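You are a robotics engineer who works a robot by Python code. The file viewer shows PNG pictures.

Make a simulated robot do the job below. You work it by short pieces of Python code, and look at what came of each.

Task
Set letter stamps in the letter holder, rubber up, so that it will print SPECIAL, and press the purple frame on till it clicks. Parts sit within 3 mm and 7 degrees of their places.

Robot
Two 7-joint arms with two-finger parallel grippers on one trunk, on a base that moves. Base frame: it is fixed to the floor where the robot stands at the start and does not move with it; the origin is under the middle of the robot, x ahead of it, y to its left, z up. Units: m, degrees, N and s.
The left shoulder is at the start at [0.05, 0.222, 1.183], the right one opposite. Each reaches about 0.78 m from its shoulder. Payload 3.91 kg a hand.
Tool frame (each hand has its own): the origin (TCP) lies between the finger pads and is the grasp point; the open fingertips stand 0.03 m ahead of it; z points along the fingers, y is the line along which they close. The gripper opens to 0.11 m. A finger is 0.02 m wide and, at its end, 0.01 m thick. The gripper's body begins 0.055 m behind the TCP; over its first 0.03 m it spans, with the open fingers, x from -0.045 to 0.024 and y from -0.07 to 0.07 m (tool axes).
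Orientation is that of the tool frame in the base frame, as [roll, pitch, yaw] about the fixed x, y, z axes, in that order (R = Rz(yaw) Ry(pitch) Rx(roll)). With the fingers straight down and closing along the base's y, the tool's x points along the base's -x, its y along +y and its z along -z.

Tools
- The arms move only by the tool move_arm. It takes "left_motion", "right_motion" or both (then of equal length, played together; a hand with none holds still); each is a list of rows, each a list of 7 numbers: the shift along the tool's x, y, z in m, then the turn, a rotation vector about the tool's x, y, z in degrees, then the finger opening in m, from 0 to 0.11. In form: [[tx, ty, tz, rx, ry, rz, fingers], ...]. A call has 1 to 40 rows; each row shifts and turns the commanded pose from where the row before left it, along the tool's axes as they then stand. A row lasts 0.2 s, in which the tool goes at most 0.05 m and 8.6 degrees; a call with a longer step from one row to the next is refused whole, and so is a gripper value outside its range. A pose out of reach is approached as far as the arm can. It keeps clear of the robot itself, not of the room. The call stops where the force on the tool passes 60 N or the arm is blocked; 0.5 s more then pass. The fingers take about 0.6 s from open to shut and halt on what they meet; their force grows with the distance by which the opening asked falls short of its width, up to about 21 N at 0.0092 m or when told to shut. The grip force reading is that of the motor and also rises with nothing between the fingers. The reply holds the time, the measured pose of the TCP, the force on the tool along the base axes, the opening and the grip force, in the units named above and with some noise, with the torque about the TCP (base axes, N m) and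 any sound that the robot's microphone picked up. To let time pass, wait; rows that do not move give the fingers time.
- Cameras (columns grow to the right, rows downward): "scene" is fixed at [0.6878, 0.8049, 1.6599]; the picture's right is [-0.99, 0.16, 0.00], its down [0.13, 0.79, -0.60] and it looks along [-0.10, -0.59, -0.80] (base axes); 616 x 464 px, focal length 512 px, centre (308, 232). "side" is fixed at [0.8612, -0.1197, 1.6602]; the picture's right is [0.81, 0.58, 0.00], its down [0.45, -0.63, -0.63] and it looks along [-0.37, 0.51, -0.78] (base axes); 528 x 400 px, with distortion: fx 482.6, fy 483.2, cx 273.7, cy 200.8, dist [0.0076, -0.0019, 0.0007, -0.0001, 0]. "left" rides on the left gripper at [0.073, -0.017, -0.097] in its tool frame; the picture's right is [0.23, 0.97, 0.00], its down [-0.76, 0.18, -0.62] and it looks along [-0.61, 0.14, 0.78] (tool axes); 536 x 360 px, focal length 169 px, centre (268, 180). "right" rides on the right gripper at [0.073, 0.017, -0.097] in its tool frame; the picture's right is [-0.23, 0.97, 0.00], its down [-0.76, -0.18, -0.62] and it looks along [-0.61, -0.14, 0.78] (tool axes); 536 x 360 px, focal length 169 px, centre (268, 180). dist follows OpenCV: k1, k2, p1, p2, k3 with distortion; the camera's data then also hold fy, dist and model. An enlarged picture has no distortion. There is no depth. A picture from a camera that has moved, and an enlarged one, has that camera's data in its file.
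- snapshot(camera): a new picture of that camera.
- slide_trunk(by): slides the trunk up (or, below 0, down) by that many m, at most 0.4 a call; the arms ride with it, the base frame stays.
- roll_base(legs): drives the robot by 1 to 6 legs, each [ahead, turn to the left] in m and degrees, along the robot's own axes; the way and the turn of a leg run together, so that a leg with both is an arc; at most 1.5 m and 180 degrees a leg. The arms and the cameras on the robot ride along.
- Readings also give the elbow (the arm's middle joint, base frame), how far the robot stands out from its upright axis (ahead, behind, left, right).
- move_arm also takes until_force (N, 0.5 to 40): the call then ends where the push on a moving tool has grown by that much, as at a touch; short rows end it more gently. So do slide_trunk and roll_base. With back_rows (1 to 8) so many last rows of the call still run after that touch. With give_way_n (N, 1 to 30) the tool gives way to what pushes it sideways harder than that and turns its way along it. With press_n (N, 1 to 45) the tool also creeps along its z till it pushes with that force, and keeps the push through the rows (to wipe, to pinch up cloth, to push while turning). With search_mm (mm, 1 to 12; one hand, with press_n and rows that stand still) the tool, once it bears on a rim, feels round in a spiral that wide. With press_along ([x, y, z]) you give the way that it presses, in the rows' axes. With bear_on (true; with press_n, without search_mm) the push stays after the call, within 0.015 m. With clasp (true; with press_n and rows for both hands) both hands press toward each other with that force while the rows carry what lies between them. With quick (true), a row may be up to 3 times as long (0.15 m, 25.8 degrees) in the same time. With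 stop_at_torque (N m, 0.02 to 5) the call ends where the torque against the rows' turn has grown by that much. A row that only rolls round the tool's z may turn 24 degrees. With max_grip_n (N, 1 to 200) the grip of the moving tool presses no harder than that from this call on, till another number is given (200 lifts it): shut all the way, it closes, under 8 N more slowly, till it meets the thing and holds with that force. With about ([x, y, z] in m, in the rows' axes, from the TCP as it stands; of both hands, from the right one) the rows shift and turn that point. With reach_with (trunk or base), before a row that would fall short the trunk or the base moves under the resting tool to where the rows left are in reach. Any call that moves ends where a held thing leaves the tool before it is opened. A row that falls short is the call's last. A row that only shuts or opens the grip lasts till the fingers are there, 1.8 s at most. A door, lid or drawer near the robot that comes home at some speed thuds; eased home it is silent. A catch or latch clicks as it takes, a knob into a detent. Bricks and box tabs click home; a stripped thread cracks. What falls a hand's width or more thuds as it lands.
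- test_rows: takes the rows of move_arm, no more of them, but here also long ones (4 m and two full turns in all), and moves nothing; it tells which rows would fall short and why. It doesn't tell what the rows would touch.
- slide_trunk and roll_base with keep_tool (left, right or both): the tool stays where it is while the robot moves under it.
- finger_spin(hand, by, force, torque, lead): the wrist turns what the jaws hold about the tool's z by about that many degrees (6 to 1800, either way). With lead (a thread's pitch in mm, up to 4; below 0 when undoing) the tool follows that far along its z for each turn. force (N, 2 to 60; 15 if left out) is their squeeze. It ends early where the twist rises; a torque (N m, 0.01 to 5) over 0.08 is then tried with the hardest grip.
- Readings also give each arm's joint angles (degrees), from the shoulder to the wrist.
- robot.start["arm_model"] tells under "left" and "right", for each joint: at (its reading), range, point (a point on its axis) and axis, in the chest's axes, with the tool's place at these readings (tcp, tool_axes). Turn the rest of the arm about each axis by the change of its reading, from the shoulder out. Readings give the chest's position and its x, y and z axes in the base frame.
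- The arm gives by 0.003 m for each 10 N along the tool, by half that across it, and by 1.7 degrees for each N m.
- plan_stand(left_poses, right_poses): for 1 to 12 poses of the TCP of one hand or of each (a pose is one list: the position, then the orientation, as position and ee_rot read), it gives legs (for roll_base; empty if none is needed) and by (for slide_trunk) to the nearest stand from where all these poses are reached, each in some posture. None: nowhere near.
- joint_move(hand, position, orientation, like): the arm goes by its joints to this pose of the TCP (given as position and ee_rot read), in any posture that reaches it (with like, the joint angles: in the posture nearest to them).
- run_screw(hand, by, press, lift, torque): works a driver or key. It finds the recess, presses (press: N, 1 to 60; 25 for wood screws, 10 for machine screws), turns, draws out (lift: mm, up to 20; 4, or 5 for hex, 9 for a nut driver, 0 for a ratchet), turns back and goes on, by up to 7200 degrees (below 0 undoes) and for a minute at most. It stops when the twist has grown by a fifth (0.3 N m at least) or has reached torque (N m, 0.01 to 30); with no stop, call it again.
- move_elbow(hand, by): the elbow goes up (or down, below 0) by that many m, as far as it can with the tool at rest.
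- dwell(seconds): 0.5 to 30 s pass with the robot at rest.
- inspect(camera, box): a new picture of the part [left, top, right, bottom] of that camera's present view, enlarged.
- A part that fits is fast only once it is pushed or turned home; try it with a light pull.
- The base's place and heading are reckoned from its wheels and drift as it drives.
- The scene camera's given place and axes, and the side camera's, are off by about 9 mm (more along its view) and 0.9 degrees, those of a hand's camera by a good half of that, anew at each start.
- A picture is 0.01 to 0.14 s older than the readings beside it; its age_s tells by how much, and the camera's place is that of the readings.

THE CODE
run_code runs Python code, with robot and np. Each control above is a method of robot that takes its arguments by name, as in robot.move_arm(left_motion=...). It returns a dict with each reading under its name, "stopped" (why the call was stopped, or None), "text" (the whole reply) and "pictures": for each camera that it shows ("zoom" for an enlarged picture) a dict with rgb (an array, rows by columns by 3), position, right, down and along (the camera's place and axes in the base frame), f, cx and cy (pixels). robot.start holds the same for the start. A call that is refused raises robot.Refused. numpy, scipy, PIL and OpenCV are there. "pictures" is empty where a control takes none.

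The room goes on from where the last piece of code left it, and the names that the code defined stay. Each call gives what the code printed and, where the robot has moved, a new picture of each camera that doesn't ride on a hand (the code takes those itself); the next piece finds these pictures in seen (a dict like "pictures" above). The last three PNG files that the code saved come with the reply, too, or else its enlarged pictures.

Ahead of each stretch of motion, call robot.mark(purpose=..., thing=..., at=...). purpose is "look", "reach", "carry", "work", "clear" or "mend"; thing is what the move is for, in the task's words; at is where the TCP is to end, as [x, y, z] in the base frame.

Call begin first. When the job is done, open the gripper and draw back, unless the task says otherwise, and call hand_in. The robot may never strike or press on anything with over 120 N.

Request:
begin()

```text
The code runs in /workdir/runs/start0.
clock: 0.0
left_position: [0.3594, 0.3731, 1.1428]
left_ee_rot: [180.0, 0.0, -180.0]
left_contact_force: [-0.1, 0.6, 0.2]
left_moment: [0.0, -0.02, -0.03]
left_opening: 0.1101
left_grip_force: 0.0
left_joint angles: [-8.7, 119.2, 18.8, 108.3, 120.0, -88.7, 25.0]
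left_elbow: [0.0891, 0.4788, 1.3308]
right_position: [0.4021, 0.0126, 1.1176]
right_ee_rot: [179.9, 0.0, 180.0]
right_contact_force: [0.0, -0.1, 0.6]
right_moment: [0.02, -0.02, 0.02]
right_opening: 0.1101
right_grip_force: 0.2
right_joint angles: [96.1, 10.1, -73.7, 90.1, -83.8, 107.2, -98.3]
right_elbow: [0.3446, -0.254, 1.2192]
trunk travel left (down, up): [-0.425, 0.057]
robot x, y, heading: [-0.0006, -0.0042, 0.1]
stands out: [0.448, 0.293, 0.551, 0.317]
chest position: [0.0009, -0.0003, 1.1843]
chest axes: [[1.0, 0.0, 0.0], [0.0, 1.0, 0.0], [0.0, 0.0, 1.0]]
at 0 s; pictures: scene, side
```

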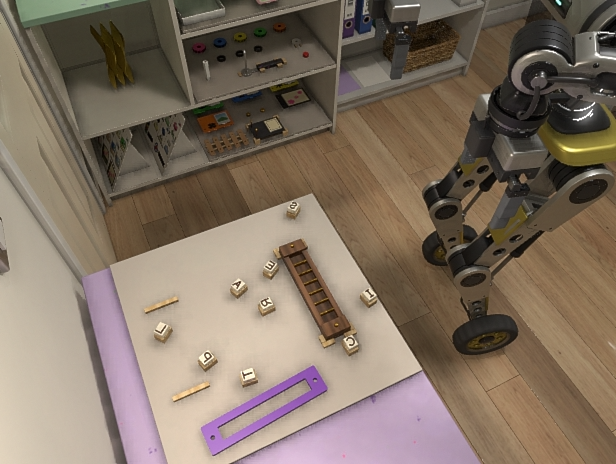

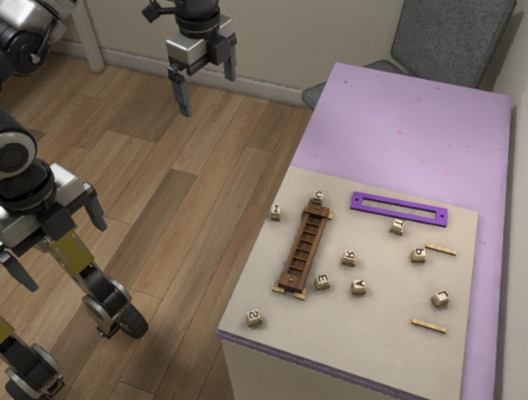

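```python
from PIL import Image
import json
print({k:(v if k not in('pictures','text') else None) for k,v in robot.start.items()})
for c,p in robot.start['pictures'].items(): print(c,{k:v for k,v in p.items() if k!='rgb'})
def save(p,name): Image.fromarray(p['rgb']).save(name)
z1=robot.inspect(camera='scene',box=[130,180,430,464])['pictures']['zoom']; print({k:v for k,v in z1.items() if k!='rgb'},z1['rgb'].shape)
z2=robot.inspect(camera='side',box=[220,160,490,362])['pictures']['zoom']
save(z1,'a.png');save(z2,'b.png')
```

```text
{'stopped': None, 'text': None, 'clock': 0.0, 'left_position': [0.3594, 0.3731, 1.1428], 'left_ee_rot': [180.0, 0.0, -180.0], 'left_contact_force': [-0.1, 0.6, 0.2], 'left_moment': [0.0, -0.02, -0.03], 'left_opening': 0.1101, 'left_grip_force': 0.0, 'left_joint angles': [-8.7, 119.2, 18.8, 108.3, 120.0, -88.7, 25.0], 'left_elbow': [0.0891, 0.4788, 1.3308], 'right_position': [0.4021, 0.0126, 1.1176], 'right_ee_rot': [179.9, 0.0, 180.0], 'right_contact_force': [0.0, -0.1, 0.6], 'right_moment': [0.02, -0.02, 0.02], 'right_opening': 0.1101, 'right_grip_force': 0.2, 'right_joint angles': [96.1, 10.1, -73.7, 90.1, -83.8, 107.2, -98.3], 'right_elbow': [0.3446, -0.254, 1.2192], 'trunk travel left (down, up)': [-0.425, 0.057], 'robot x, y, heading': [-0.0006, -0.0042, 0.1], 'stands out': [0.448, 0.293, 0.551, 0.317], 'chest position': [0.0009, -0.0003, 1.1843], 'chest axes': [[1.0, 0.0, 0.0], [0.0, 1.0, 0.0], [0.0, 0.0, 1.0]], 'pictures': None, 'arm_model': {'left': {'at': [-8.7, 119.17, 18.81, 108.25, 120.01, -88.72, 25.03], 'range': [[-66.0, 170.0], [-23.0, 147.0], [-147.0, 147.0], [2.0, 144.0], [-164.0, 164.0], [-115.0, 115.0], [-172.0, 172.0]], 'point': [[0.05, 0.1578, 0.0], [0.05, 0.2222, 0.0], [0.0566, 0.3002, 0.043], [0.0915, 0.479, 0.1461], [0.1825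, 0.4556, 0.154], [0.3599, 0.3728, 0.1496], [0.3599, 0.3728, 0.0946]], 'axis': [[0.0, -1.0, 0.0], [0.9885, 0.0, -0.1512], [-0.0737, -0.8732, -0.4818], [0.1938, 0.4614, -0.8658], [-0.906, 0.4227, 0.0225], [-0.4228, -0.9062, 0.0001], [0.0001, 0.0001, 1.0]], 'slides': [False, False, False, False, False, False, False], 'tcp': [0.3599, 0.3728, -0.0404], 'tool_axes': [[-1.0, -0.0003, 0.0001], [-0.0003, 1.0, -0.0001], [-0.0001, -0.0001, -1.0]]}, 'right': {'at': [96.06, 10.12, -73.75, 90.05, -83.77, 107.18, -98.26], 'range': [[-66.0, 170.0], [-23.0, 147.0], [-147.0, 147.0], [2.0, 144.0], [-164.0, 164.0], [-115.0, 115.0], [-172.0, 172.0]], 'point': [[0.05, -0.1578, 0.0], [0.05, -0.2222, 0.0], [0.1374, -0.2379, 0.0093], [0.3441, -0.2557, 0.0368], [0.3763, -0.172, 0.0662], [0.4032, 0.0131, 0.1242], [0.4033, 0.0131, 0.0692]], 'axis': [[0.0, -1.0, 0.0], [0.1055, 0.0, -0.9944], [0.9789, -0.1758, 0.1039], [-0.1502, -0.2755, 0.9495], [0.1374, 0.9453, 0.296], [-0.9896, 0.144, -0.0006], [0.0007, 0.0006, -1.0]], 'slides': [False, False, False, False, False, False, False], 'tcp': [0.4034, 0.0132, -0.0658], 'tool_axes': [[-1.0, 0.0003, -0.0007], [0.0003, 1.0, 0.0006], [0.0007, 0.0006, -1.0]]}}}
scene {'position': array([0.6878, 0.8049, 1.6599]), 'right': array([-0.9871,  0.1599,  0.    ]), 'down': array([ 0.1285,  0.7929, -0.5956]), 'along': array([-0.0953, -0.588 , -0.8033]), 'f': 512.3, 'cx': 308.0, 'cy': 232.0, 'age_s': 0.092}
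right {'position': array([0.3296, 0.0304, 1.2152]), 'right': array([ 2.280e-01,  9.737e-01, -1.000e-04]), 'down': array([ 0.7605, -0.1781,  0.6244]), 'along': array([ 0.6079, -0.1424, -0.7811]), 'f': 169.4, 'cx': 268.0, 'cy': 180.0, 'age_s': 0.044}
left {'position': array([0.2864, 0.3562, 1.2403]), 'right': array([-2.276e-01,  9.738e-01, -6.000e-04]), 'down': array([0.7614, 0.1783, 0.6232]), 'along': array([ 0.607 ,  0.1413, -0.782 ]), 'f': 169.4, 'cx': 268.0, 'cy': 180.0, 'age_s': 0.033}
side {'position': array([ 0.8612, -0.1197,  1.6602]), 'right': array([0.8118, 0.584 , 0.    ]), 'down': array([ 0.4529, -0.6296, -0.6312]), 'along': array([-0.3686,  0.5124, -0.7756]), 'f': 482.6, 'cx': 273.7, 'cy': 200.8, 'fy': 483.2, 'dist': array([ 0.0076, -0.0019,  0.0007, -0.0001,  0.    ]), 'model': 'radial', 'age_s': 0.12}
{'position': array([0.6878, 0.8049, 1.6599]), 'right': array([-0.9871,  0.1599,  0.    ]), 'down': array([ 0.1285,  0.7929, -0.5956]), 'along': array([-0.0953, -0.588 , -0.8033]), 'f': 837.0, 'cx': 353.7, 'cy': 85.0, 'age_s': 0.092} (464, 616, 3)
at 0 s; pictures: a.png, b.png
```

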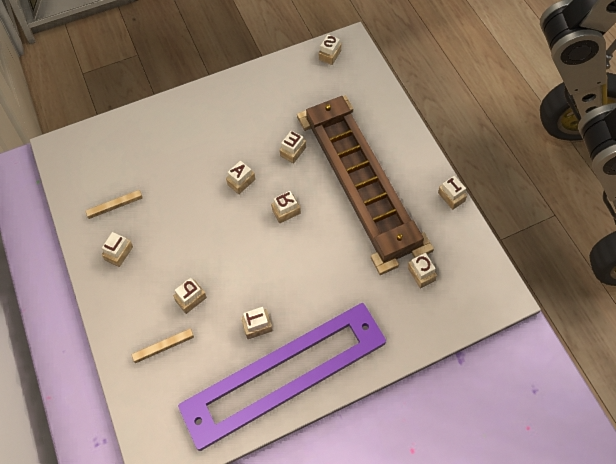

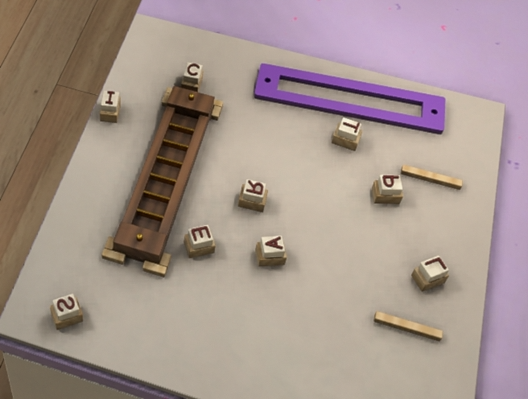

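```python
def zoom(cam,box,name=None):
    z=robot.inspect(camera=cam,box=box)['pictures']['zoom']
    if name: save(z,name)
    return z
zs1=zoom('scene',[255,225,395,365],'a.png')
zs2=zoom('side',[262,185,342,305],'b.png')
zs3=zoom('scene',[190,350,340,464],'c.png')
```

```text
at 0 s; pictures: a.png, b.png, c.png
```

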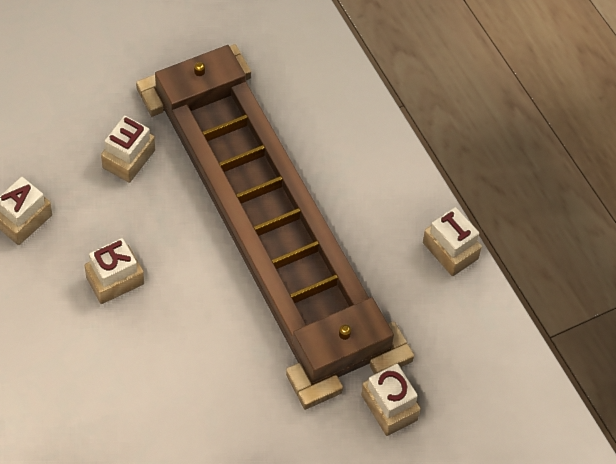

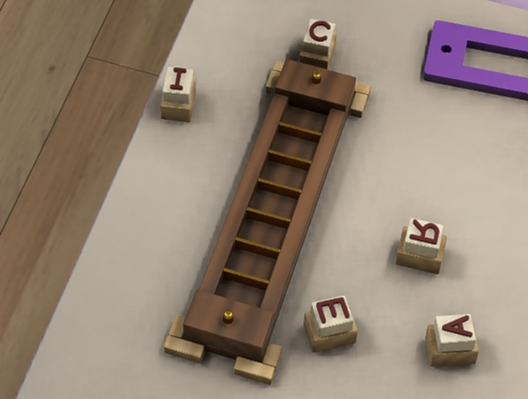

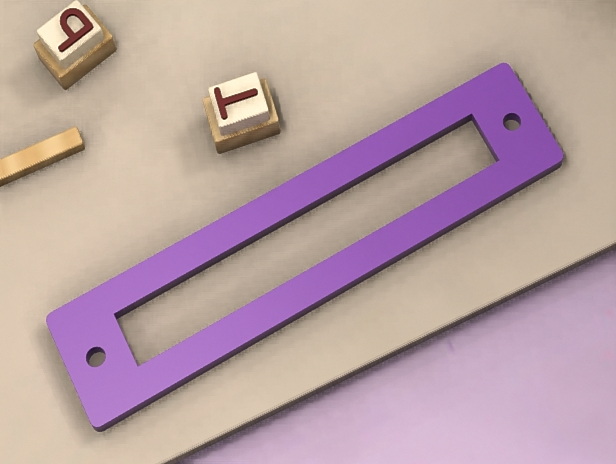

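```python
from PIL import ImageDraw
sc_px={'S':(293,209),'E':(270,268),'A':(238,287),'R':(266,305),'I':(369,296),'C':(350,344),'L':(162,331),'P':(207,360),'T':(248,376)}
sd_px={'S':(254,317),'E':(322,282),'A':(359,287),'R':(349,258),'I':(276,212),'C':(318,198),'L':(441,298),'P':(418,255),'T':(398,227)}
ZS={};ZD={}
for k,(u,v) in sc_px.items(): ZS[k]=zoom('scene',[u-30,v-23,u+30,v+23])
for k,(u,v) in sd_px.items(): ZD[k]=zoom('side',[u-28,v-21,u+28,v+21])
def mont(Z,name,w=400):
    ims=[Image.fromarray(z['rgb']) for z in Z.values()]
    W,H=ims[0].size
    M=Image.new('RGB',(3*300,3*300))
    for i,(k,im) in enumerate(zip(Z,ims)):
        M.paste(im.crop((W//2-150,H//2-150,W//2+150,H//2+150)),((i%3)*300,(i//3)*300))
    M.save(name)
mont(ZS,'a.png');mont(ZD,'b.png')
print(ZS['S']['f'],ZD['S']['f'],ZS['S']['rgb'].shape,ZD['S']['rgb'].shape)
```

```text
5167.3 4553.8 (464, 616, 3) (399, 528, 3)
at 0 s; pictures: a.png, b.png
```

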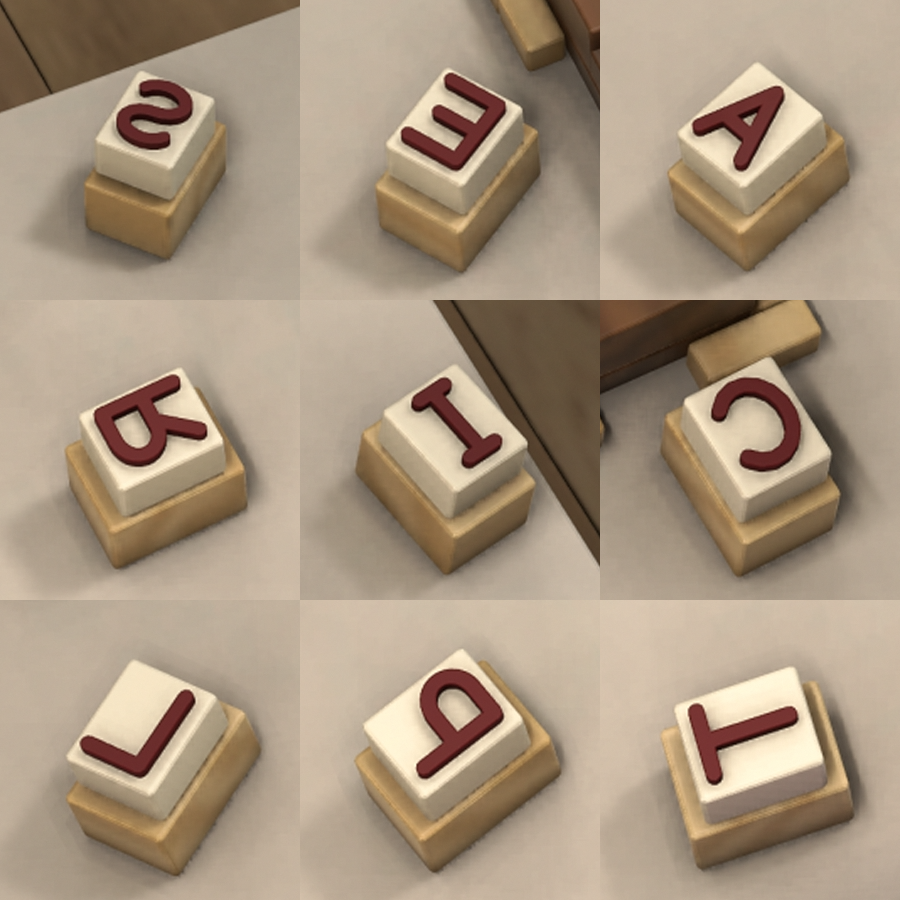

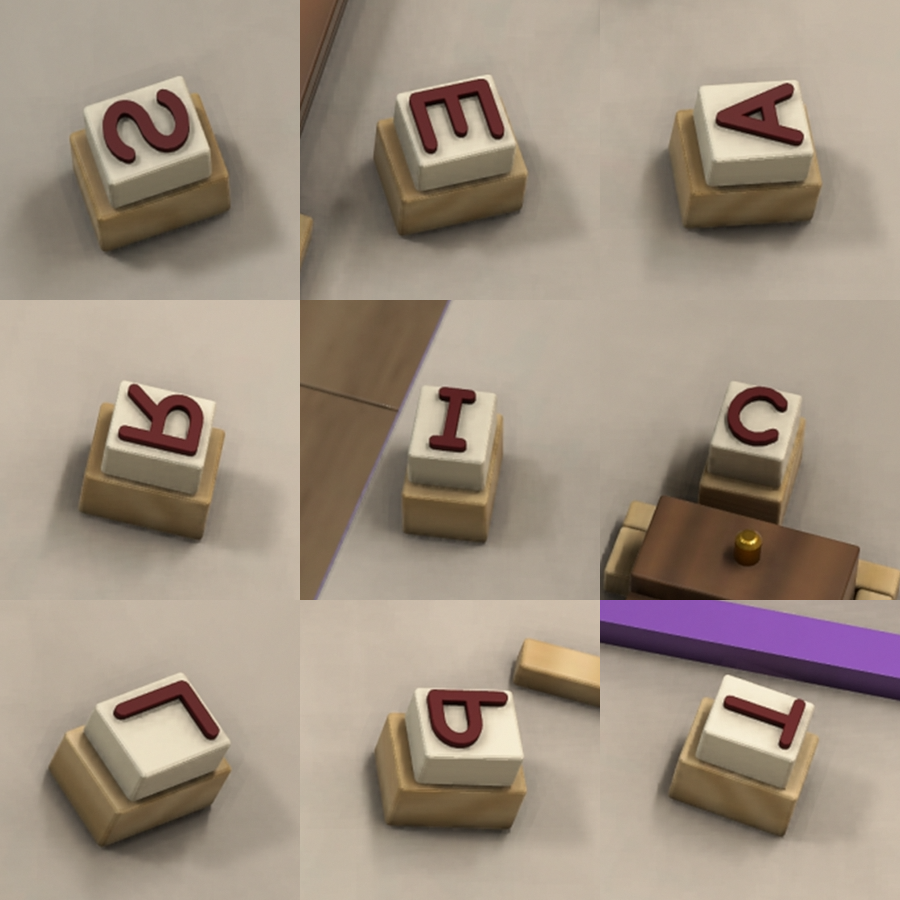

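```python
import cv2
from scipy import ndimage as ndi
from scipy.spatial.transform import Rotation as Rot
from scipy.optimize import least_squares
def camR(p): return np.array([p['right'],p['down'],p['along']]).T
def ray(p,u,v):
    d=camR(p)@np.array([(u-p['cx'])/p['f'],(v-p['cy'])/p.get('fy',p['f']),1]); return d/np.linalg.norm(d)
def proj(p,X):
    q=(np.atleast_2d(X)-p['position'])@camR(p)
    return np.c_[p['cx']+p['f']*q[:,0]/q[:,2],p['cy']+p.get('fy',p['f'])*q[:,1]/q[:,2]]
def onz(p,u,v,z):
    d=ray(p,u,v); return p['position']+d*(z-p['position'][2])/d[2]
def tri(obs):
    A=np.zeros((3,3));b=np.zeros(3)
    for p,u,v in obs:
        d=ray(p,u,v);M=np.eye(3)-np.outer(d,d);A+=M;b+=M@p['position']
    X=np.linalg.solve(A,b)
    return X,[np.linalg.norm(np.cross(X-p['position'],ray(p,u,v))) for p,u,v in obs]
def redmask(im):
    a=im.astype(float);r,g,b=a[...,0],a[...,1],a[...,2]
    return (r>1.6*g)&(b>0.8*g)&(r>50)
def letter(z):
    m=redmask(z['rgb']);l,n=ndi.label(m);H,W=m.shape
    best=None
    for i in range(1,n+1):
        yy,xx=np.nonzero(l==i)
        if len(xx)<500: continue
        d=np.hypot(xx.mean()-W/2,yy.mean()-H/2)
        if best is None or d<best[0]: best=(d,xx,yy)
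    return best[1],best[2]
np.set_printoptions(precision=4,suppress=True)
LC={}
for k in ZS:
    o=[]
    for z in (ZS[k],ZD[k]):
        xx,yy=letter(z);o.append((z,xx.mean(),yy.mean()))
    LC[k]=o
    print(k,*tri(o))
print({k:v for k,v in ZD['S'].items() if k!='rgb'})
h1=zoom('scene',[268,228,328,274],'a.png');h2=zoom('scene',[308,305,368,351],'b.png')
h3=zoom('side',[264,262,320,304],'c.png')
```

```text
S [0.6127 0.1668 0.8826] [np.float64(0.0008343899815013649), np.float64(0.0008343899815014104)]
E [0.6721 0.2989 0.8827] [np.float64(0.001602414701958914), np.float64(0.001602414701959003)]
A [0.7345 0.3289 0.8836] [np.float64(0.0016872528954942538), np.float64(0.0016872528954941725)]
R [0.6898 0.372  0.8828] [np.float64(0.0017956961959125928), np.float64(0.0017956961959128789)]
I [0.5088 0.3818 0.8806] [np.float64(0.0018303034725154054), np.float64(0.0018303034725155039)]
C [0.5589 0.4646 0.8813] [np.float64(0.002251563116408885), np.float64(0.002251563116408949)]
L [0.8651 0.3975 0.8851] [np.float64(0.0018628045290539712), np.float64(0.00186280452905391)]
P [0.7919 0.4558 0.884 ] [np.float64(0.002107515207526838), np.float64(0.0021075152075266464)]
T [0.7335 0.4945 0.8837] [np.float64(0.0021477773133973146), np.float64(0.00214777731339744)]
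{'position': array([ 0.8612, -0.1197,  1.6602]), 'right': array([0.8118, 0.584 , 0.    ]), 'down': array([ 0.4529, -0.6296, -0.6312]), 'along': array([-0.3686,  0.5124, -0.7756]), 'f': 4553.8, 'cx': 449.5, 'cy': -894.9, 'age_s': 0.12}
at 0 s; pictures: a.png, b.png, c.png
```

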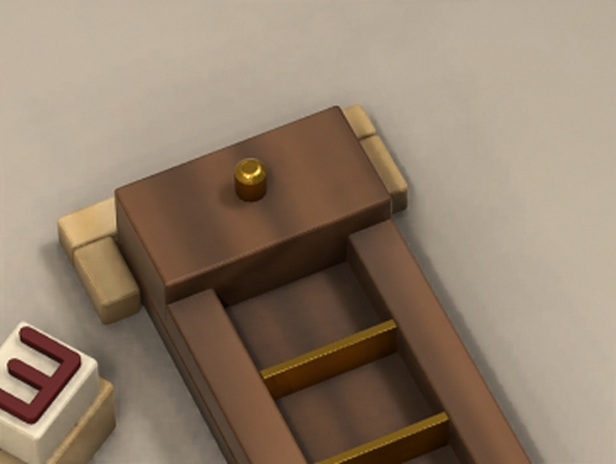

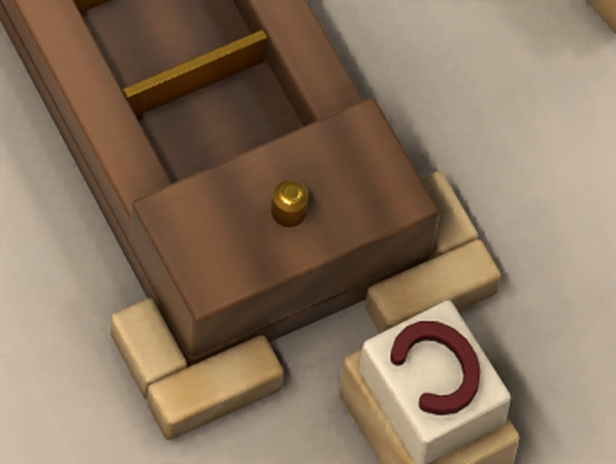

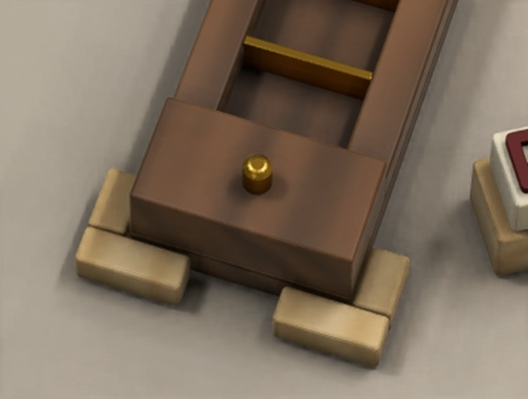

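```python
L0=robot.snapshot(camera='left')['pictures']['left'];R0=robot.snapshot(camera='right')['pictures']['right']
for n,p in (('a.png',L0),('b.png',R0)): Image.fromarray(p['rgb']).resize((1072,720),Image.LANCZOS).save(n)
h4=zoom('side',[292,188,348,230],'c.png')
```

```text
at 0 s; pictures: a.png, b.png, c.png
```

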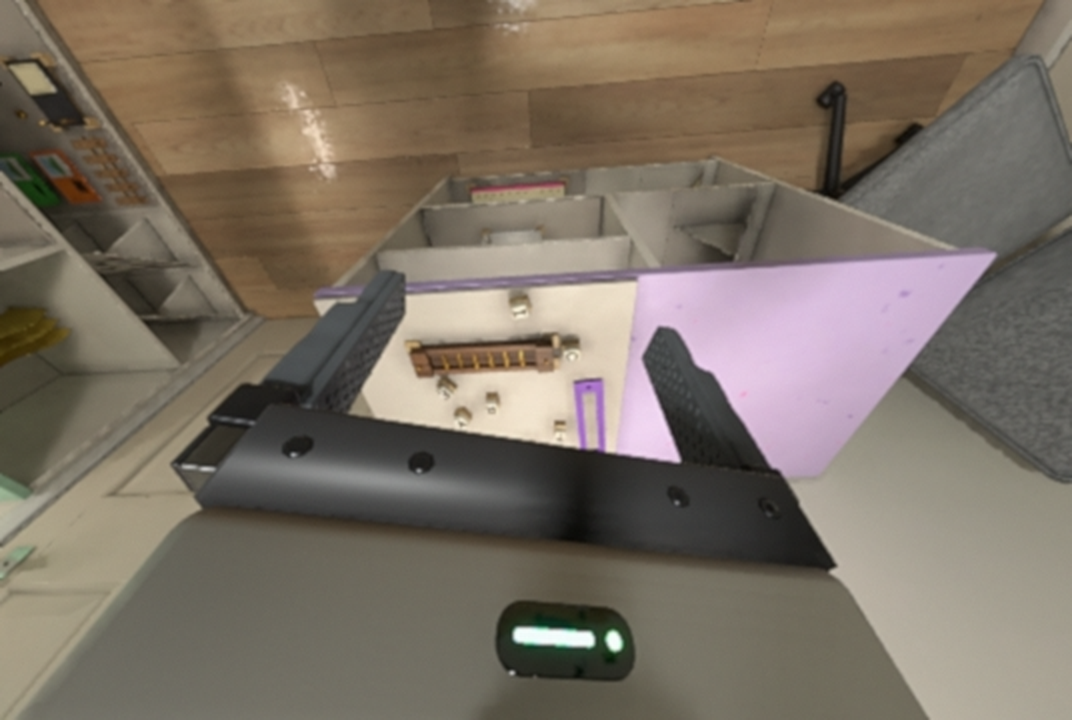

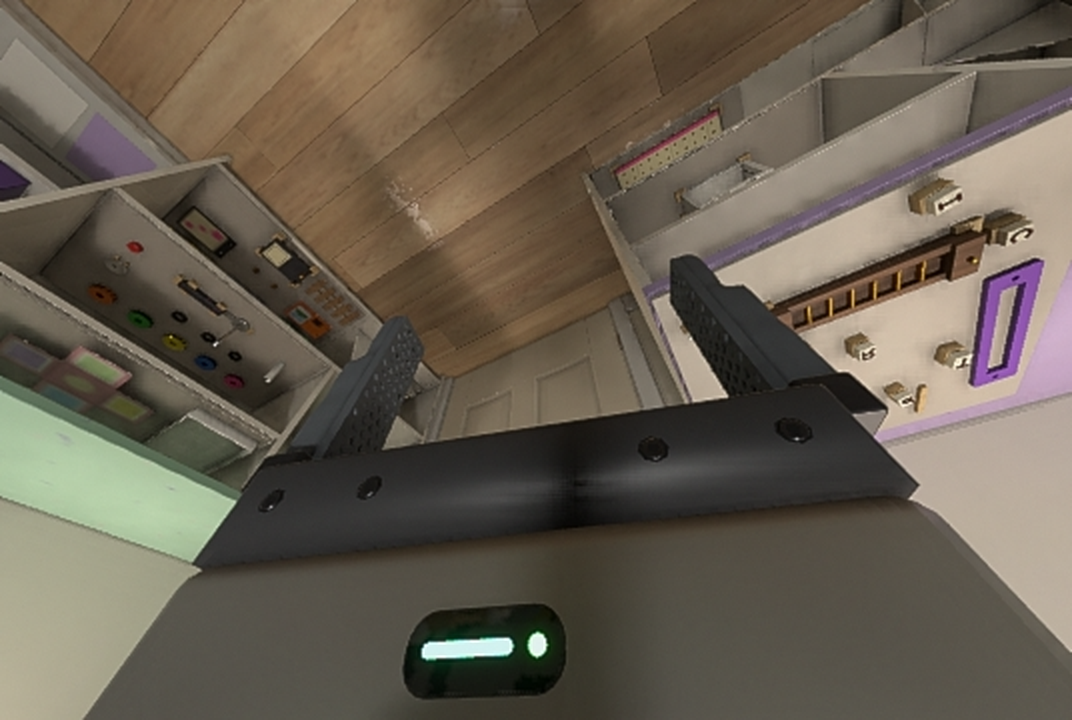

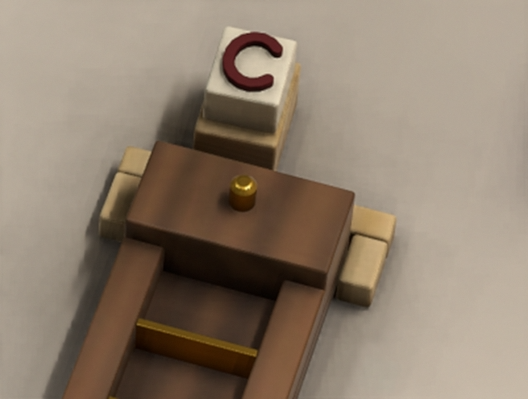

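```python
zl1=zoom('left',[198,140,318,230],'a.png')
zr1=zoom('right',[400,80,536,215],'b.png')
zl2=zoom('left',[240,140,310,190],'c.png')
for z in (zl1,zr1,zl2): print({k:v for k,v in z.items() if k!='rgb'},z['rgb'].shape)
```

```text
{'position': array([0.2864, 0.3562, 1.2403]), 'right': array([-0.2276,  0.9738, -0.0006]), 'down': array([0.7614, 0.1783, 0.6232]), 'along': array([ 0.607 ,  0.1413, -0.782 ]), 'f': 677.4, 'cx': 308.0, 'cy': 160.0, 'age_s': 0.033} (360, 536, 3)
{'position': array([0.3296, 0.0304, 1.2152]), 'right': array([ 0.228 ,  0.9737, -0.0001]), 'down': array([ 0.7605, -0.1781,  0.6244]), 'along': array([ 0.6079, -0.1424, -0.7811]), 'f': 451.6, 'cx': -178.7, 'cy': 266.7, 'age_s': 0.044} (360, 536, 3)
{'position': array([0.2864, 0.3562, 1.2403]), 'right': array([-0.2276,  0.9738, -0.0006]), 'down': array([0.7614, 0.1783, 0.6232]), 'along': array([ 0.607 ,  0.1413, -0.782 ]), 'f': 1219.4, 'cx': 217.6, 'cy': 288.0, 'age_s': 0.033} (360, 536, 3)
at 0 s; pictures: a.png, b.png, c.png
```

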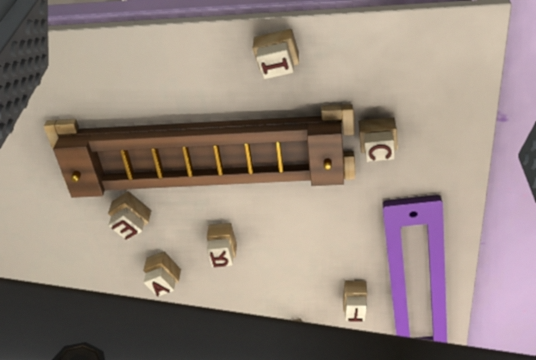

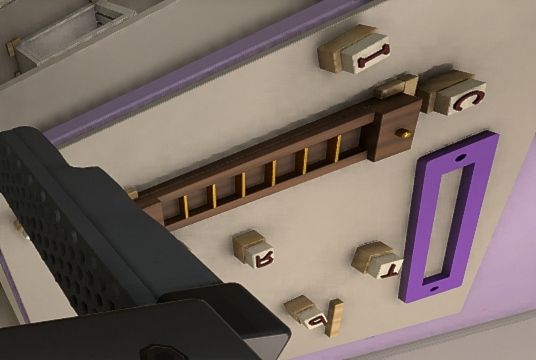

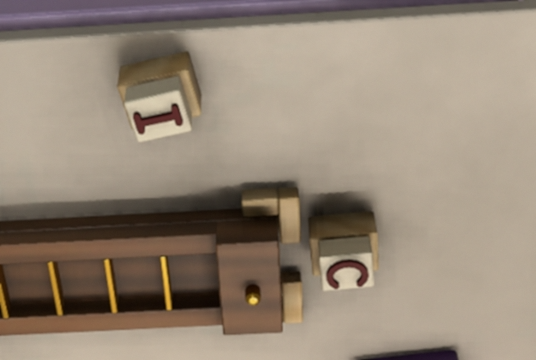

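```python
def grid(ims,name,cols=2):
    ims=[Image.fromarray(i) if isinstance(i,np.ndarray) else i for i in ims]
    W=max(i.size[0] for i in ims);H=max(i.size[1] for i in ims)
    M=Image.new('RGB',(W*cols,H*((len(ims)+cols-1)//cols)))
    for i,im in enumerate(ims): M.paste(im,((i%cols)*W,(i//cols)*H))
    M.save(name)
fl1=zoom('left',[150,125,240,185]);fl2=zoom('left',[300,150,390,210])
fr1=zoom('right',[150,145,240,205]);fr2=zoom('right',[315,115,405,175])
grid([z['rgb'] for z in (fl1,fl2,fr1,fr2)],'a.png')
fd1=zoom('side',[160,35,260,125]);fd2=zoom('side',[0,180,130,300])
fs1=zoom('scene',[360,0,450,90]);fs2=zoom('scene',[460,130,560,250])
grid([z['rgb'] for z in (fd1,fd2)],'b.png');grid([z['rgb'] for z in (fs1,fs2)],'c.png')
```

```text
at 0 s; pictures: a.png, b.png, c.png
```

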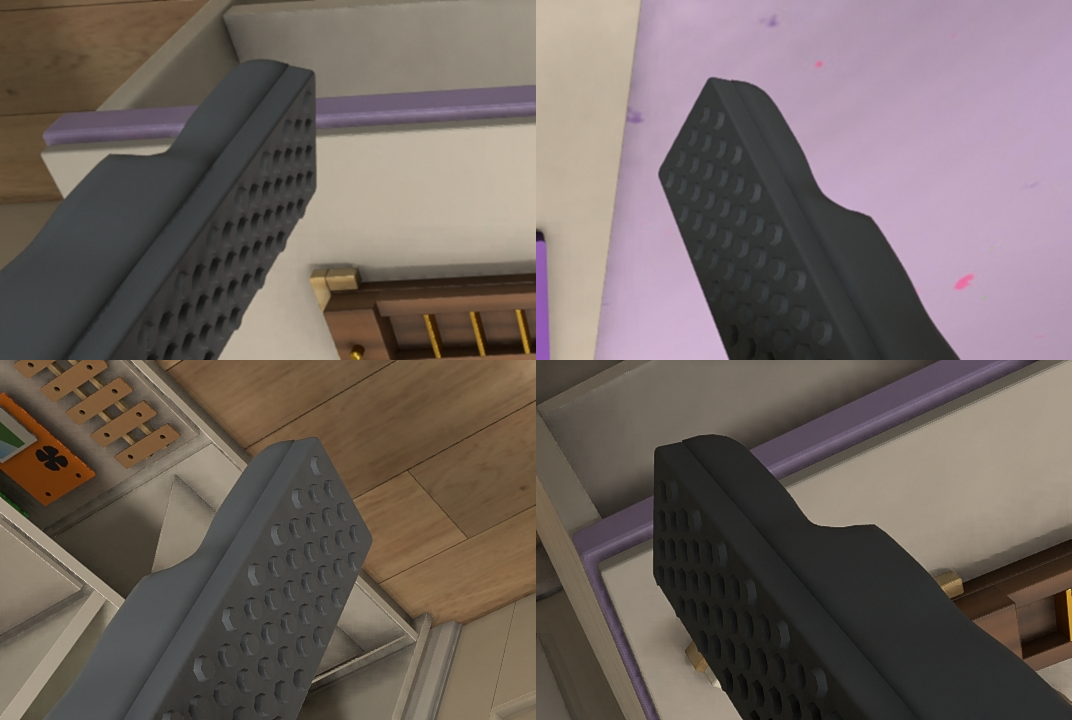

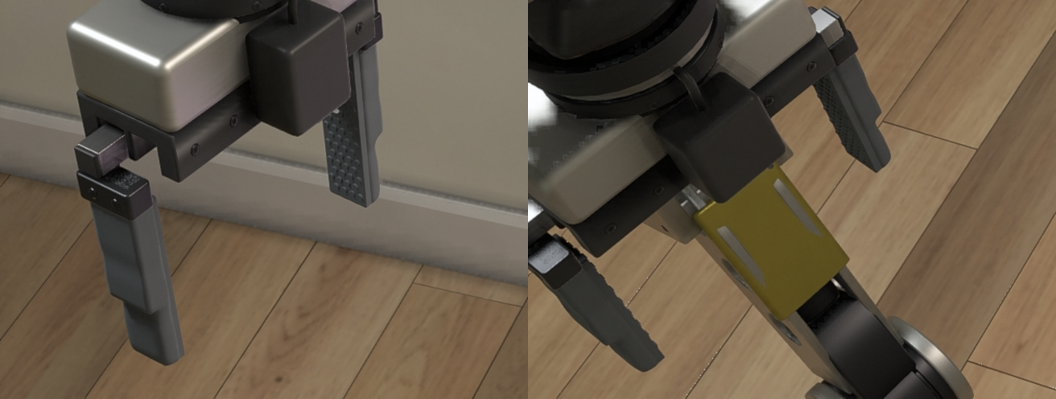

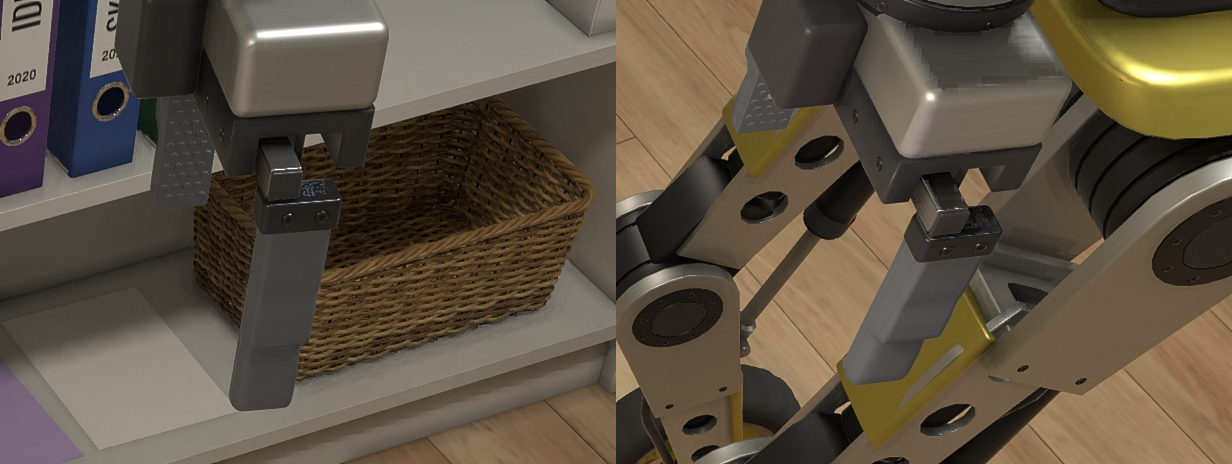

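```python
st=robot.start
def pose(r,h): return np.array(r[h+'_position']),Rot.from_euler('xyz',r[h+'_ee_rot'],degrees=True).as_matrix()
def tp(r,h,x): p,R=pose(r,h); return p+R@np.array(x)
COR={c:np.zeros(6) for c in ('scene','side','left','right')}
def fix(p,c,cor=None):
    cor=COR[c] if cor is None else cor
    R=camR(p); U,_,Vt=np.linalg.svd(R);R=U@Vt
    R2=R@Rot.from_rotvec(cor[3:]).as_matrix()
    q=dict(p);q['position']=p['position']+R@cor[:3];q['right'],q['down'],q['along']=R2.T
    return q
OBS=[] # cam,pic,u,v,id-or-xyz,sigma_m
def known(c,p,u,v,h,x,s=0.0008,r=None): OBS.append((c,p,u,v,tp(r or st,h,x),s))
a=0.0551
known('left',fl1,315,70,'left',[.01,-a,.03]);known('left',fl1,317,190,'left',[-.01,-a,.03])
known('left',fl2,175,77,'left',[.01,a,.03]);known('left',fl2,122,174,'left',[-.01,a,.03])
known('right',fr1,318,76,'right',[.01,-a,.03]);known('right',fr1,372,180,'right',[-.01,-a,.03])
known('right',fr2,118,87,'right',[.01,a,.03]);known('right',fr2,118,218,'right',[-.01,a,.03])
s=0.0012
known('side',fd1,330,191,'left',[.01,a,.03],s);known('side',fd1,366,207,'left',[-.01,a,.03],s);known('side',fd1,184,356,'left',[-.01,-a,.03],s)
known('side',fd2,348,172,'right',[-.01,a,.03],s);known('side',fd2,136,358,'right',[-.01,-a,.03],s)
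known('scene',fs1,150,206,'right',[-.01,-a,.03],s);known('scene',fs1,207,204,'right',[.01,-a,.03],s)
known('scene',fs2,117,133,'left',[-.01,-a,.03],s);known('scene',fs2,173,126,'left',[.01,-a,.03],s)
for o in OBS: print(o[0],proj(o[1],o[4])[0],o[2],o[3])
P0={k:tri(LC[k])[0] for k in LC}
HZ={}
for c,p0,ks in (('left',L0,'ICEART'),('right',R0,'ICRT')):
    for k in ks:
        u,v=proj(p0,P0[k])[0]
        HZ[c,k]=zoom(c,[u-24,v-16,u+24,v+16])
grid([z['rgb'][40:320,120:420] for z in HZ.values()],'a.png',4)
```

```text
left [311.2143  37.4573] 315 70
left [312.3388 168.0627] 317 190
left [189.7117  52.9904] 175 77
left [132.2541 158.4497] 122 174
right [316.8977  78.8613] 318 76
right [374.8692 184.5136] 372 180
right [106.1957  93.0325] 118 87
right [105.5384 224.1161] 118 218
side [317.728  180.8672] 330 191
side [355.0567 198.1468] 366 207
side [175.9409 340.684 ] 184 356
side [335.6457 160.4121] 348 172
side [125.6612 340.5887] 136 358
scene [174.5623 213.0661] 150 206
scene [226.7225 208.0835] 207 204
scene [146.2875 129.4869] 117 133
scene [196.3175 123.4374] 173 126
at 0 s; pictures: a.png
```

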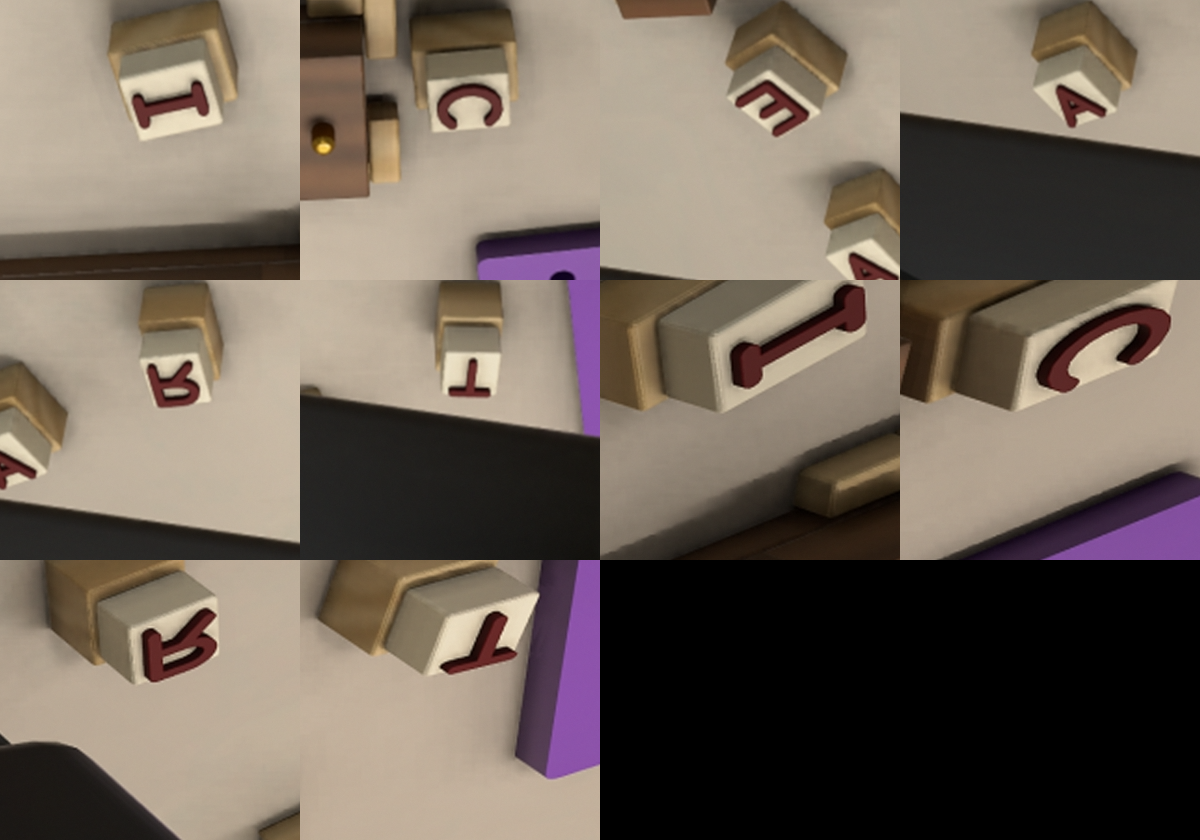

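```python
def add(c,p,u,v,i,s=0.0003): OBS.append((c,p,u,v,i,s))
for k in LC:
    add('scene',*LC[k][0],k);add('side',*LC[k][1],k)
def letter_near(z,u,v,mn=150):
    m=redmask(z['rgb']);l,n=ndi.label(m);best=None
    for i in range(1,n+1):
        yy,xx=np.nonzero(l==i)
        if len(xx)<mn: continue
        d=np.hypot(xx.mean()-u,yy.mean()-v)
        if best is None or d<best[0]: best=(d,xx.mean()+.5,yy.mean()+.5,len(xx))
    return best[1:3]
for (c,k),z in HZ.items():
    u,v=letter_near(z,290,140);print(c,k,u,v);add(c,z,u,v,k,0.0004)
for i,(a_,b_) in {'b1pm':((116,189),(353,263)),'b1mm':((339,105),(131,193)),'b1mp':((391,194),(168,98)),'b1pp':((165,286),(385,161)),'peg1':((250,167),(258,163))}.items():
    add('scene',h1,*a_,i);add('side',h3,*b_,i)
for i,(a_,b_) in {'b2pm':((134,201),(322,276)),'b2mm':((372,99),(127,221)),'b2mp':((438,213),(157,142)),'b2pp':((196,319),(354,194)),'peg2':((290,192),(243,183))}.items():
    add('scene',h2,*a_,i);add('side',h4,*b_,i)
add('left',zl2,252,298,'peg2',.0005);add('left',zl2,223,334,'b2pm',.0005);add('left',zl2,282,332,'b2pp',.0005)
add('left',zl1,74,178,'peg1',.0007);add('left',zl1,70,197,'b1pm',.0007);add('left',zl1,103,195,'b1pp',.0007)
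add('right',zr1,409,133,'peg2',.001)
GROUPS=[list('SEARICLPT'),['b1pm','b1mm','b1mp','b1pp','b2pm','b2mm','b2mp','b2pp'],['peg1','peg2']]
def BA(verbose=True):
    ids=sorted({o[4] for o in OBS if isinstance(o[4],str)})
    X0=[]
    for i in ids:
        ob=[(fix(o[1],o[0]),o[2],o[3]) for o in OBS if isinstance(o[4],str) and o[4]==i]
        X0.append(tri(ob)[0] if len(ob)>1 else onz(*ob[0],0.88))
    cams=list(COR)
    Rs=[];
    for o in OBS:
        U,_,Vt=np.linalg.svd(camR(o[1]));Rs.append(U@Vt)
    Rs=np.array(Rs);Ps=np.array([o[1]['position'] for o in OBS]);ci=np.array([cams.index(o[0]) for o in OBS])
    D=np.array([[(o[2]-o[1]['cx'])/o[1]['f'],(o[3]-o[1]['cy'])/o[1]['f'],1] for o in OBS]);D/=np.linalg.norm(D,axis=1)[:,None]
    S=np.array([o[5] for o in OBS])
    def geo(x):
        C=x[:24].reshape(4,6);X=x[24:].reshape(-1,3)
        XX=np.array([X[ids.index(o[4])] if isinstance(o[4],str) else o[4] for o in OBS])
        q=np.einsum('nji,nj->ni',Rs,XX-Ps)-C[ci,:3]
        d=Rot.from_rotvec(C[ci,3:]).apply(D)
        return np.cross(q,d),C,X
    def res(x):
        e,C,X=geo(x);r=[(e/S[:,None]).ravel()]
        for j,c in enumerate(cams):
            k=1 if j<2 else .55
            r.append(C[j]/(k*np.array([.005,.005,.008,.009,.009,.009])))
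        for g in GROUPS:
            zz=np.array([X[ids.index(i),2] for i in g if i in ids]);r.append((zz-zz.mean())/0.0002)
        return np.concatenate(r)
    s=least_squares(res,np.r_[np.concatenate([COR[c] for c in cams]),np.ravel(X0)],loss='soft_l1',f_scale=2,x_scale=0.001)
    e,C,X=geo(s.x)
    for j,c in enumerate(cams): COR[c]=C[j].copy()
    cov=np.linalg.inv(s.jac.T@s.jac);sd=np.sqrt(np.diag(cov))
    PT=dict(zip(ids,X))
    if verbose:
        for j,c in enumerate(cams): print(c,C[j,:3]*1000,np.degrees(C[j,3:]),'rms mm',1000*np.sqrt((e[ci==j]**2).sum(1).mean()))
        for n,i in enumerate(ids): print(i,X[n],sd[24+3*n:27+3*n]*1000)
        for o,ee in zip(OBS,e):
            if np.linalg.norm(ee)>2.2*o[5]: print('big',o[0],o[4],np.linalg.norm(ee)*1000)
    return PT
PT=BA()
```

```text
left I 291.23248407643314 145.54094631483167
left C 289.70820189274446 144.6198738170347
left E 295.5114335971856 146.8562005277045
left A 295.4869186046512 146.28343023255815
left R 293.376370887338 147.44217347956132
left T 290.1404761904762 145.23095238095237
right I 323.55916473317865 97.52590873936582
right C 331.1787644787645 103.48378378378378
right R 299.12506527415144 130.43681462140992
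right T 307.4005681818182 129.41098484848484
scene [ 6.0602 -3.385   1.1689] [-0.3734  0.377  -0.6603] rms mm 0.49114518819232567
side [-1.3627 -5.2465  2.7746] [-0.0686 -0.2926  0.2858] rms mm 0.5284826251363621
left [ 1.5069 -2.8329 -4.67  ] [-0.0737 -0.2577  0.1455] rms mm 0.45318773875786256
right [-0.3266  0.7875  2.223 ] [ 0.19   -0.1098 -0.0398] rms mm 0.5592197112184134
A [0.7237 0.3321 0.8775] [0.9677 0.944  1.0529]
C [0.5472 0.4671 0.8775] [0.7619 0.914  1.039 ]
E [0.6611 0.3018 0.8774] [0.8339 0.8292 1.0419]
I [0.4972 0.3842 0.8775] [0.6354 0.7251 1.0165]
L [0.8551 0.401  0.8775] [1.2856 1.214  1.0519]
P [0.7812 0.4592 0.8775] [1.1608 1.1753 1.0488]
R [0.6788 0.375  0.8775] [0.8921 0.9074 1.0388]
S [0.6016 0.1692 0.8774] [0.7327 0.7191 1.0455]
T [0.7225 0.4978 0.8776] [1.0676 1.1506 1.0676]
b1mm [0.5981 0.2476 0.8729] [0.72   0.7242 1.049 ]
b1mp [0.5916 0.2692 0.8729] [0.7172 0.7375 1.0505]
b1pm [0.6418 0.2602 0.8728] [0.7975 0.7835 1.0481]
b1pp [0.635  0.2828 0.8728] [0.7877 0.785  1.0471]
b2mm [0.5484 0.4163 0.8728] [0.7314 0.8475 1.0516]
b2mp [0.5417 0.4387 0.8728] [0.7433 0.8782 1.0534]
b2pm [0.5913 0.4286 0.8727] [0.7934 0.8991 1.0495]
b2pp [0.585  0.4515 0.8728] [0.8015 0.9242 1.0487]
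peg1 [0.6169 0.2641 0.8801] [0.7464 0.7497 1.0411]
peg2 [0.5662 0.4347 0.88  ] [0.7635 0.875  1.042 ]
at 0 s; pictures: none, as the robot has not moved
```

```python
def fS(p): return fix(p,'scene')
def fD(p): return fix(p,'side')
zs,zd=fS(ZS['R']),fD(ZD['R'])
def sp(u,v): return (u+158,v-300+82)
def dp(u,v): return (u+114,v-300+49)
W=[]
for a_,b_ in (((80,414),(200,468)),((183,367),(103,447)),((225,441),(120,380)),((119,488),(217,401))):
    X,e=tri([(zs,*sp(*a_)),(zd,*dp(*b_))]);W.append(X);print(X,e[0])
print([np.linalg.norm(W[i]-W[i-1]) for i in range(4)])
B=[]
for a_,b_ in (((66,449),(206,508)),((246,474),(99,404)),((112,533),(225,430))):
    X,e=tri([(zs,*sp(*a_)),(zd,*dp(*b_))]);B.append(X);print(X,e[0])
print(np.linalg.norm(B[0]-B[2]),np.linalg.norm(B[1]-B[2]))
def zat(p,u,v,xy):
    d=ray(p,u,v);t=np.dot(np.array(xy[:2])-p['position'][:2],d[:2])/np.dot(d[:2],d[:2]);return (p['position']+t*d)[2]
print('bottom',zat(zs,*sp(118,569),B[2]),zat(zs,*sp(246,510),B[1]),zat(zd,*dp(203,538),B[0]))
print('white bottom',zat(zs,*sp(125,515),W[3]),zat(zd,*dp(197,492),W[0]))
def ortho(p,c,ax,z,w,h,s):
    # top view: picture right = ax, up = ax turned left; s = px per m
    ax=np.array([np.cos(ax),np.sin(ax)]);ay=np.array([-ax[1],ax[0]])
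    nu,nv=int(round(w*s)),int(round(h*s))
    U,V=np.meshgrid((np.arange(nu)+.5-nu/2)/s,-(np.arange(nv)+.5-nv/2)/s)
    X=np.stack([c[0]+U*ax[0]+V*ay[0],c[1]+U*ax[1]+V*ay[1],np.full_like(U,z)],-1)
    uv=proj(p,X.reshape(-1,3)).reshape(nv,nu,2).astype(np.float32)-.5
    return cv2.remap(p['rgb'],uv[...,0],uv[...,1],cv2.INTER_CUBIC)
HC=(PT['peg1']+PT['peg2'])/2; d=PT['peg2']-PT['peg1'];HA=np.arctan2(d[1],d[0]);print(HC,np.degrees(HA),np.linalg.norm(d))
hs=[zoom('scene',[270,232,350,292]),zoom('scene',[275,262,355,322]),zoom('scene',[290,290,370,350])]
hd=[zoom('side',[265,250,335,303]),zoom('side',[270,222,340,275]),zoom('side',[280,195,350,248])]
def mos(ps,*a):
    out=None
    for p in ps:
        o=ortho(p,*a);m=ndi.binary_erosion(o.sum(2)>0,iterations=4,border_value=1)
        if out is None: out=o*0
        out[m]=o[m]
    return out
grid([mos([fS(p) for p in hs],HC,HA,0.866,0.24,0.07,5000),mos([fD(p) for p in hd],HC,HA,0.866,0.24,0.07,5000)],'a.png',1)
grid([hs[1]['rgb'],hd[1]['rgb']],'b.png')
```

```text
[0.6896 0.3706 0.8754] 8.482514724492217e-07
[0.6711 0.3639 0.8749] 7.827698528988571e-05
[0.6657 0.3795 0.8754] 4.453123798172613e-05
[0.6845 0.3861 0.8761] 7.703628938722212e-05
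[np.float64(0.01632563212786314), np.float64(0.019706028065979223), np.float64(0.016543766060759833), np.float64(0.019957293128262457)]
[0.6928 0.3704 0.8633] 2.2300696116570706e-06
[0.6624 0.3797 0.8631] 0.00018841298966171288
[0.6867 0.3883 0.8645] 0.0001675855608901071
0.018917933329395578 0.025867232360736174
bottom 0.8509930464241401 0.8497385291463057 0.852011424181472
white bottom 0.8661991637965296 0.8664511372309333
[0.5915 0.3494 0.88  ] 106.55891219158869 0.17793639768348196
at 0 s; pictures: a.png, b.png
```

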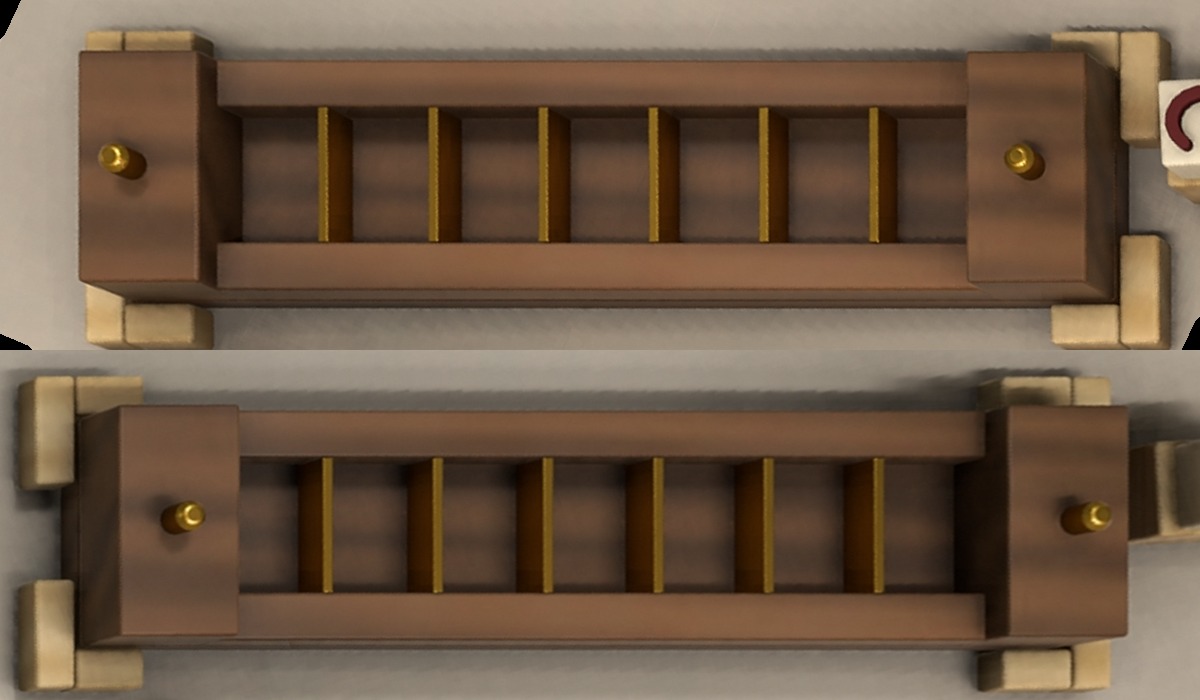

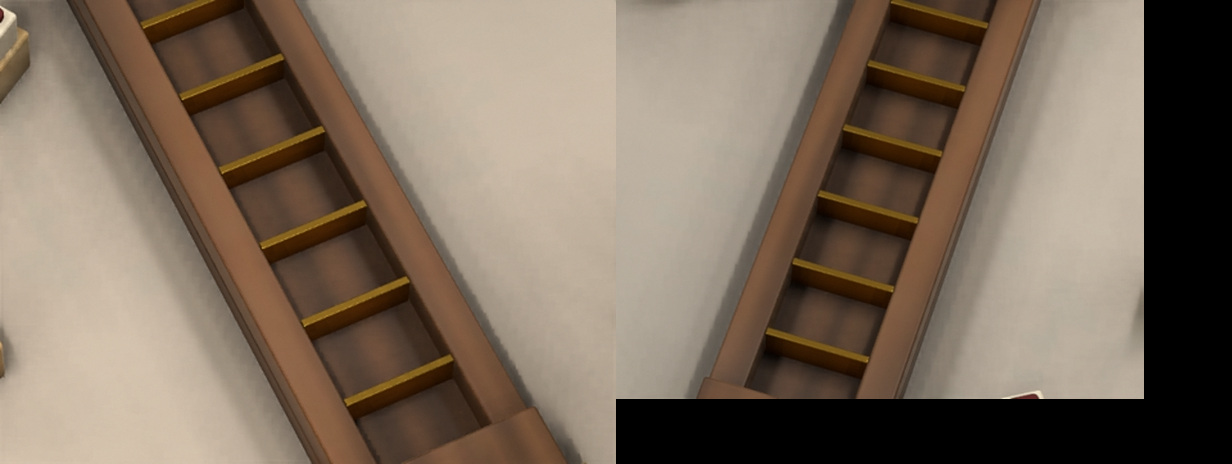

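```python
def whitemask(im):
    a=im.astype(float);return a
def rect(c,yaw,l,w,z):
    ax=np.array([np.cos(yaw),np.sin(yaw)]);ay=np.array([-ax[1],ax[0]])
    return np.array([[*(np.array(c[:2])+i*l/2*ax+j*w/2*ay),z] for i,j in ((1,1),(-1,1),(-1,-1),(1,-1))])
ims=[]
for k in 'SPECIALRT':
    o1=ortho(fS(ZS[k]),PT[k],np.radians(-90),0.876,0.04,0.04,7500);o2=ortho(fD(ZD[k]),PT[k],np.radians(-90),0.876,0.04,0.04,7500)
    ims.append(((o1.astype(int)+o2)//2).astype(np.uint8))
grid(ims,'a.png',3)
```

```text
at 0 s; pictures: a.png
```

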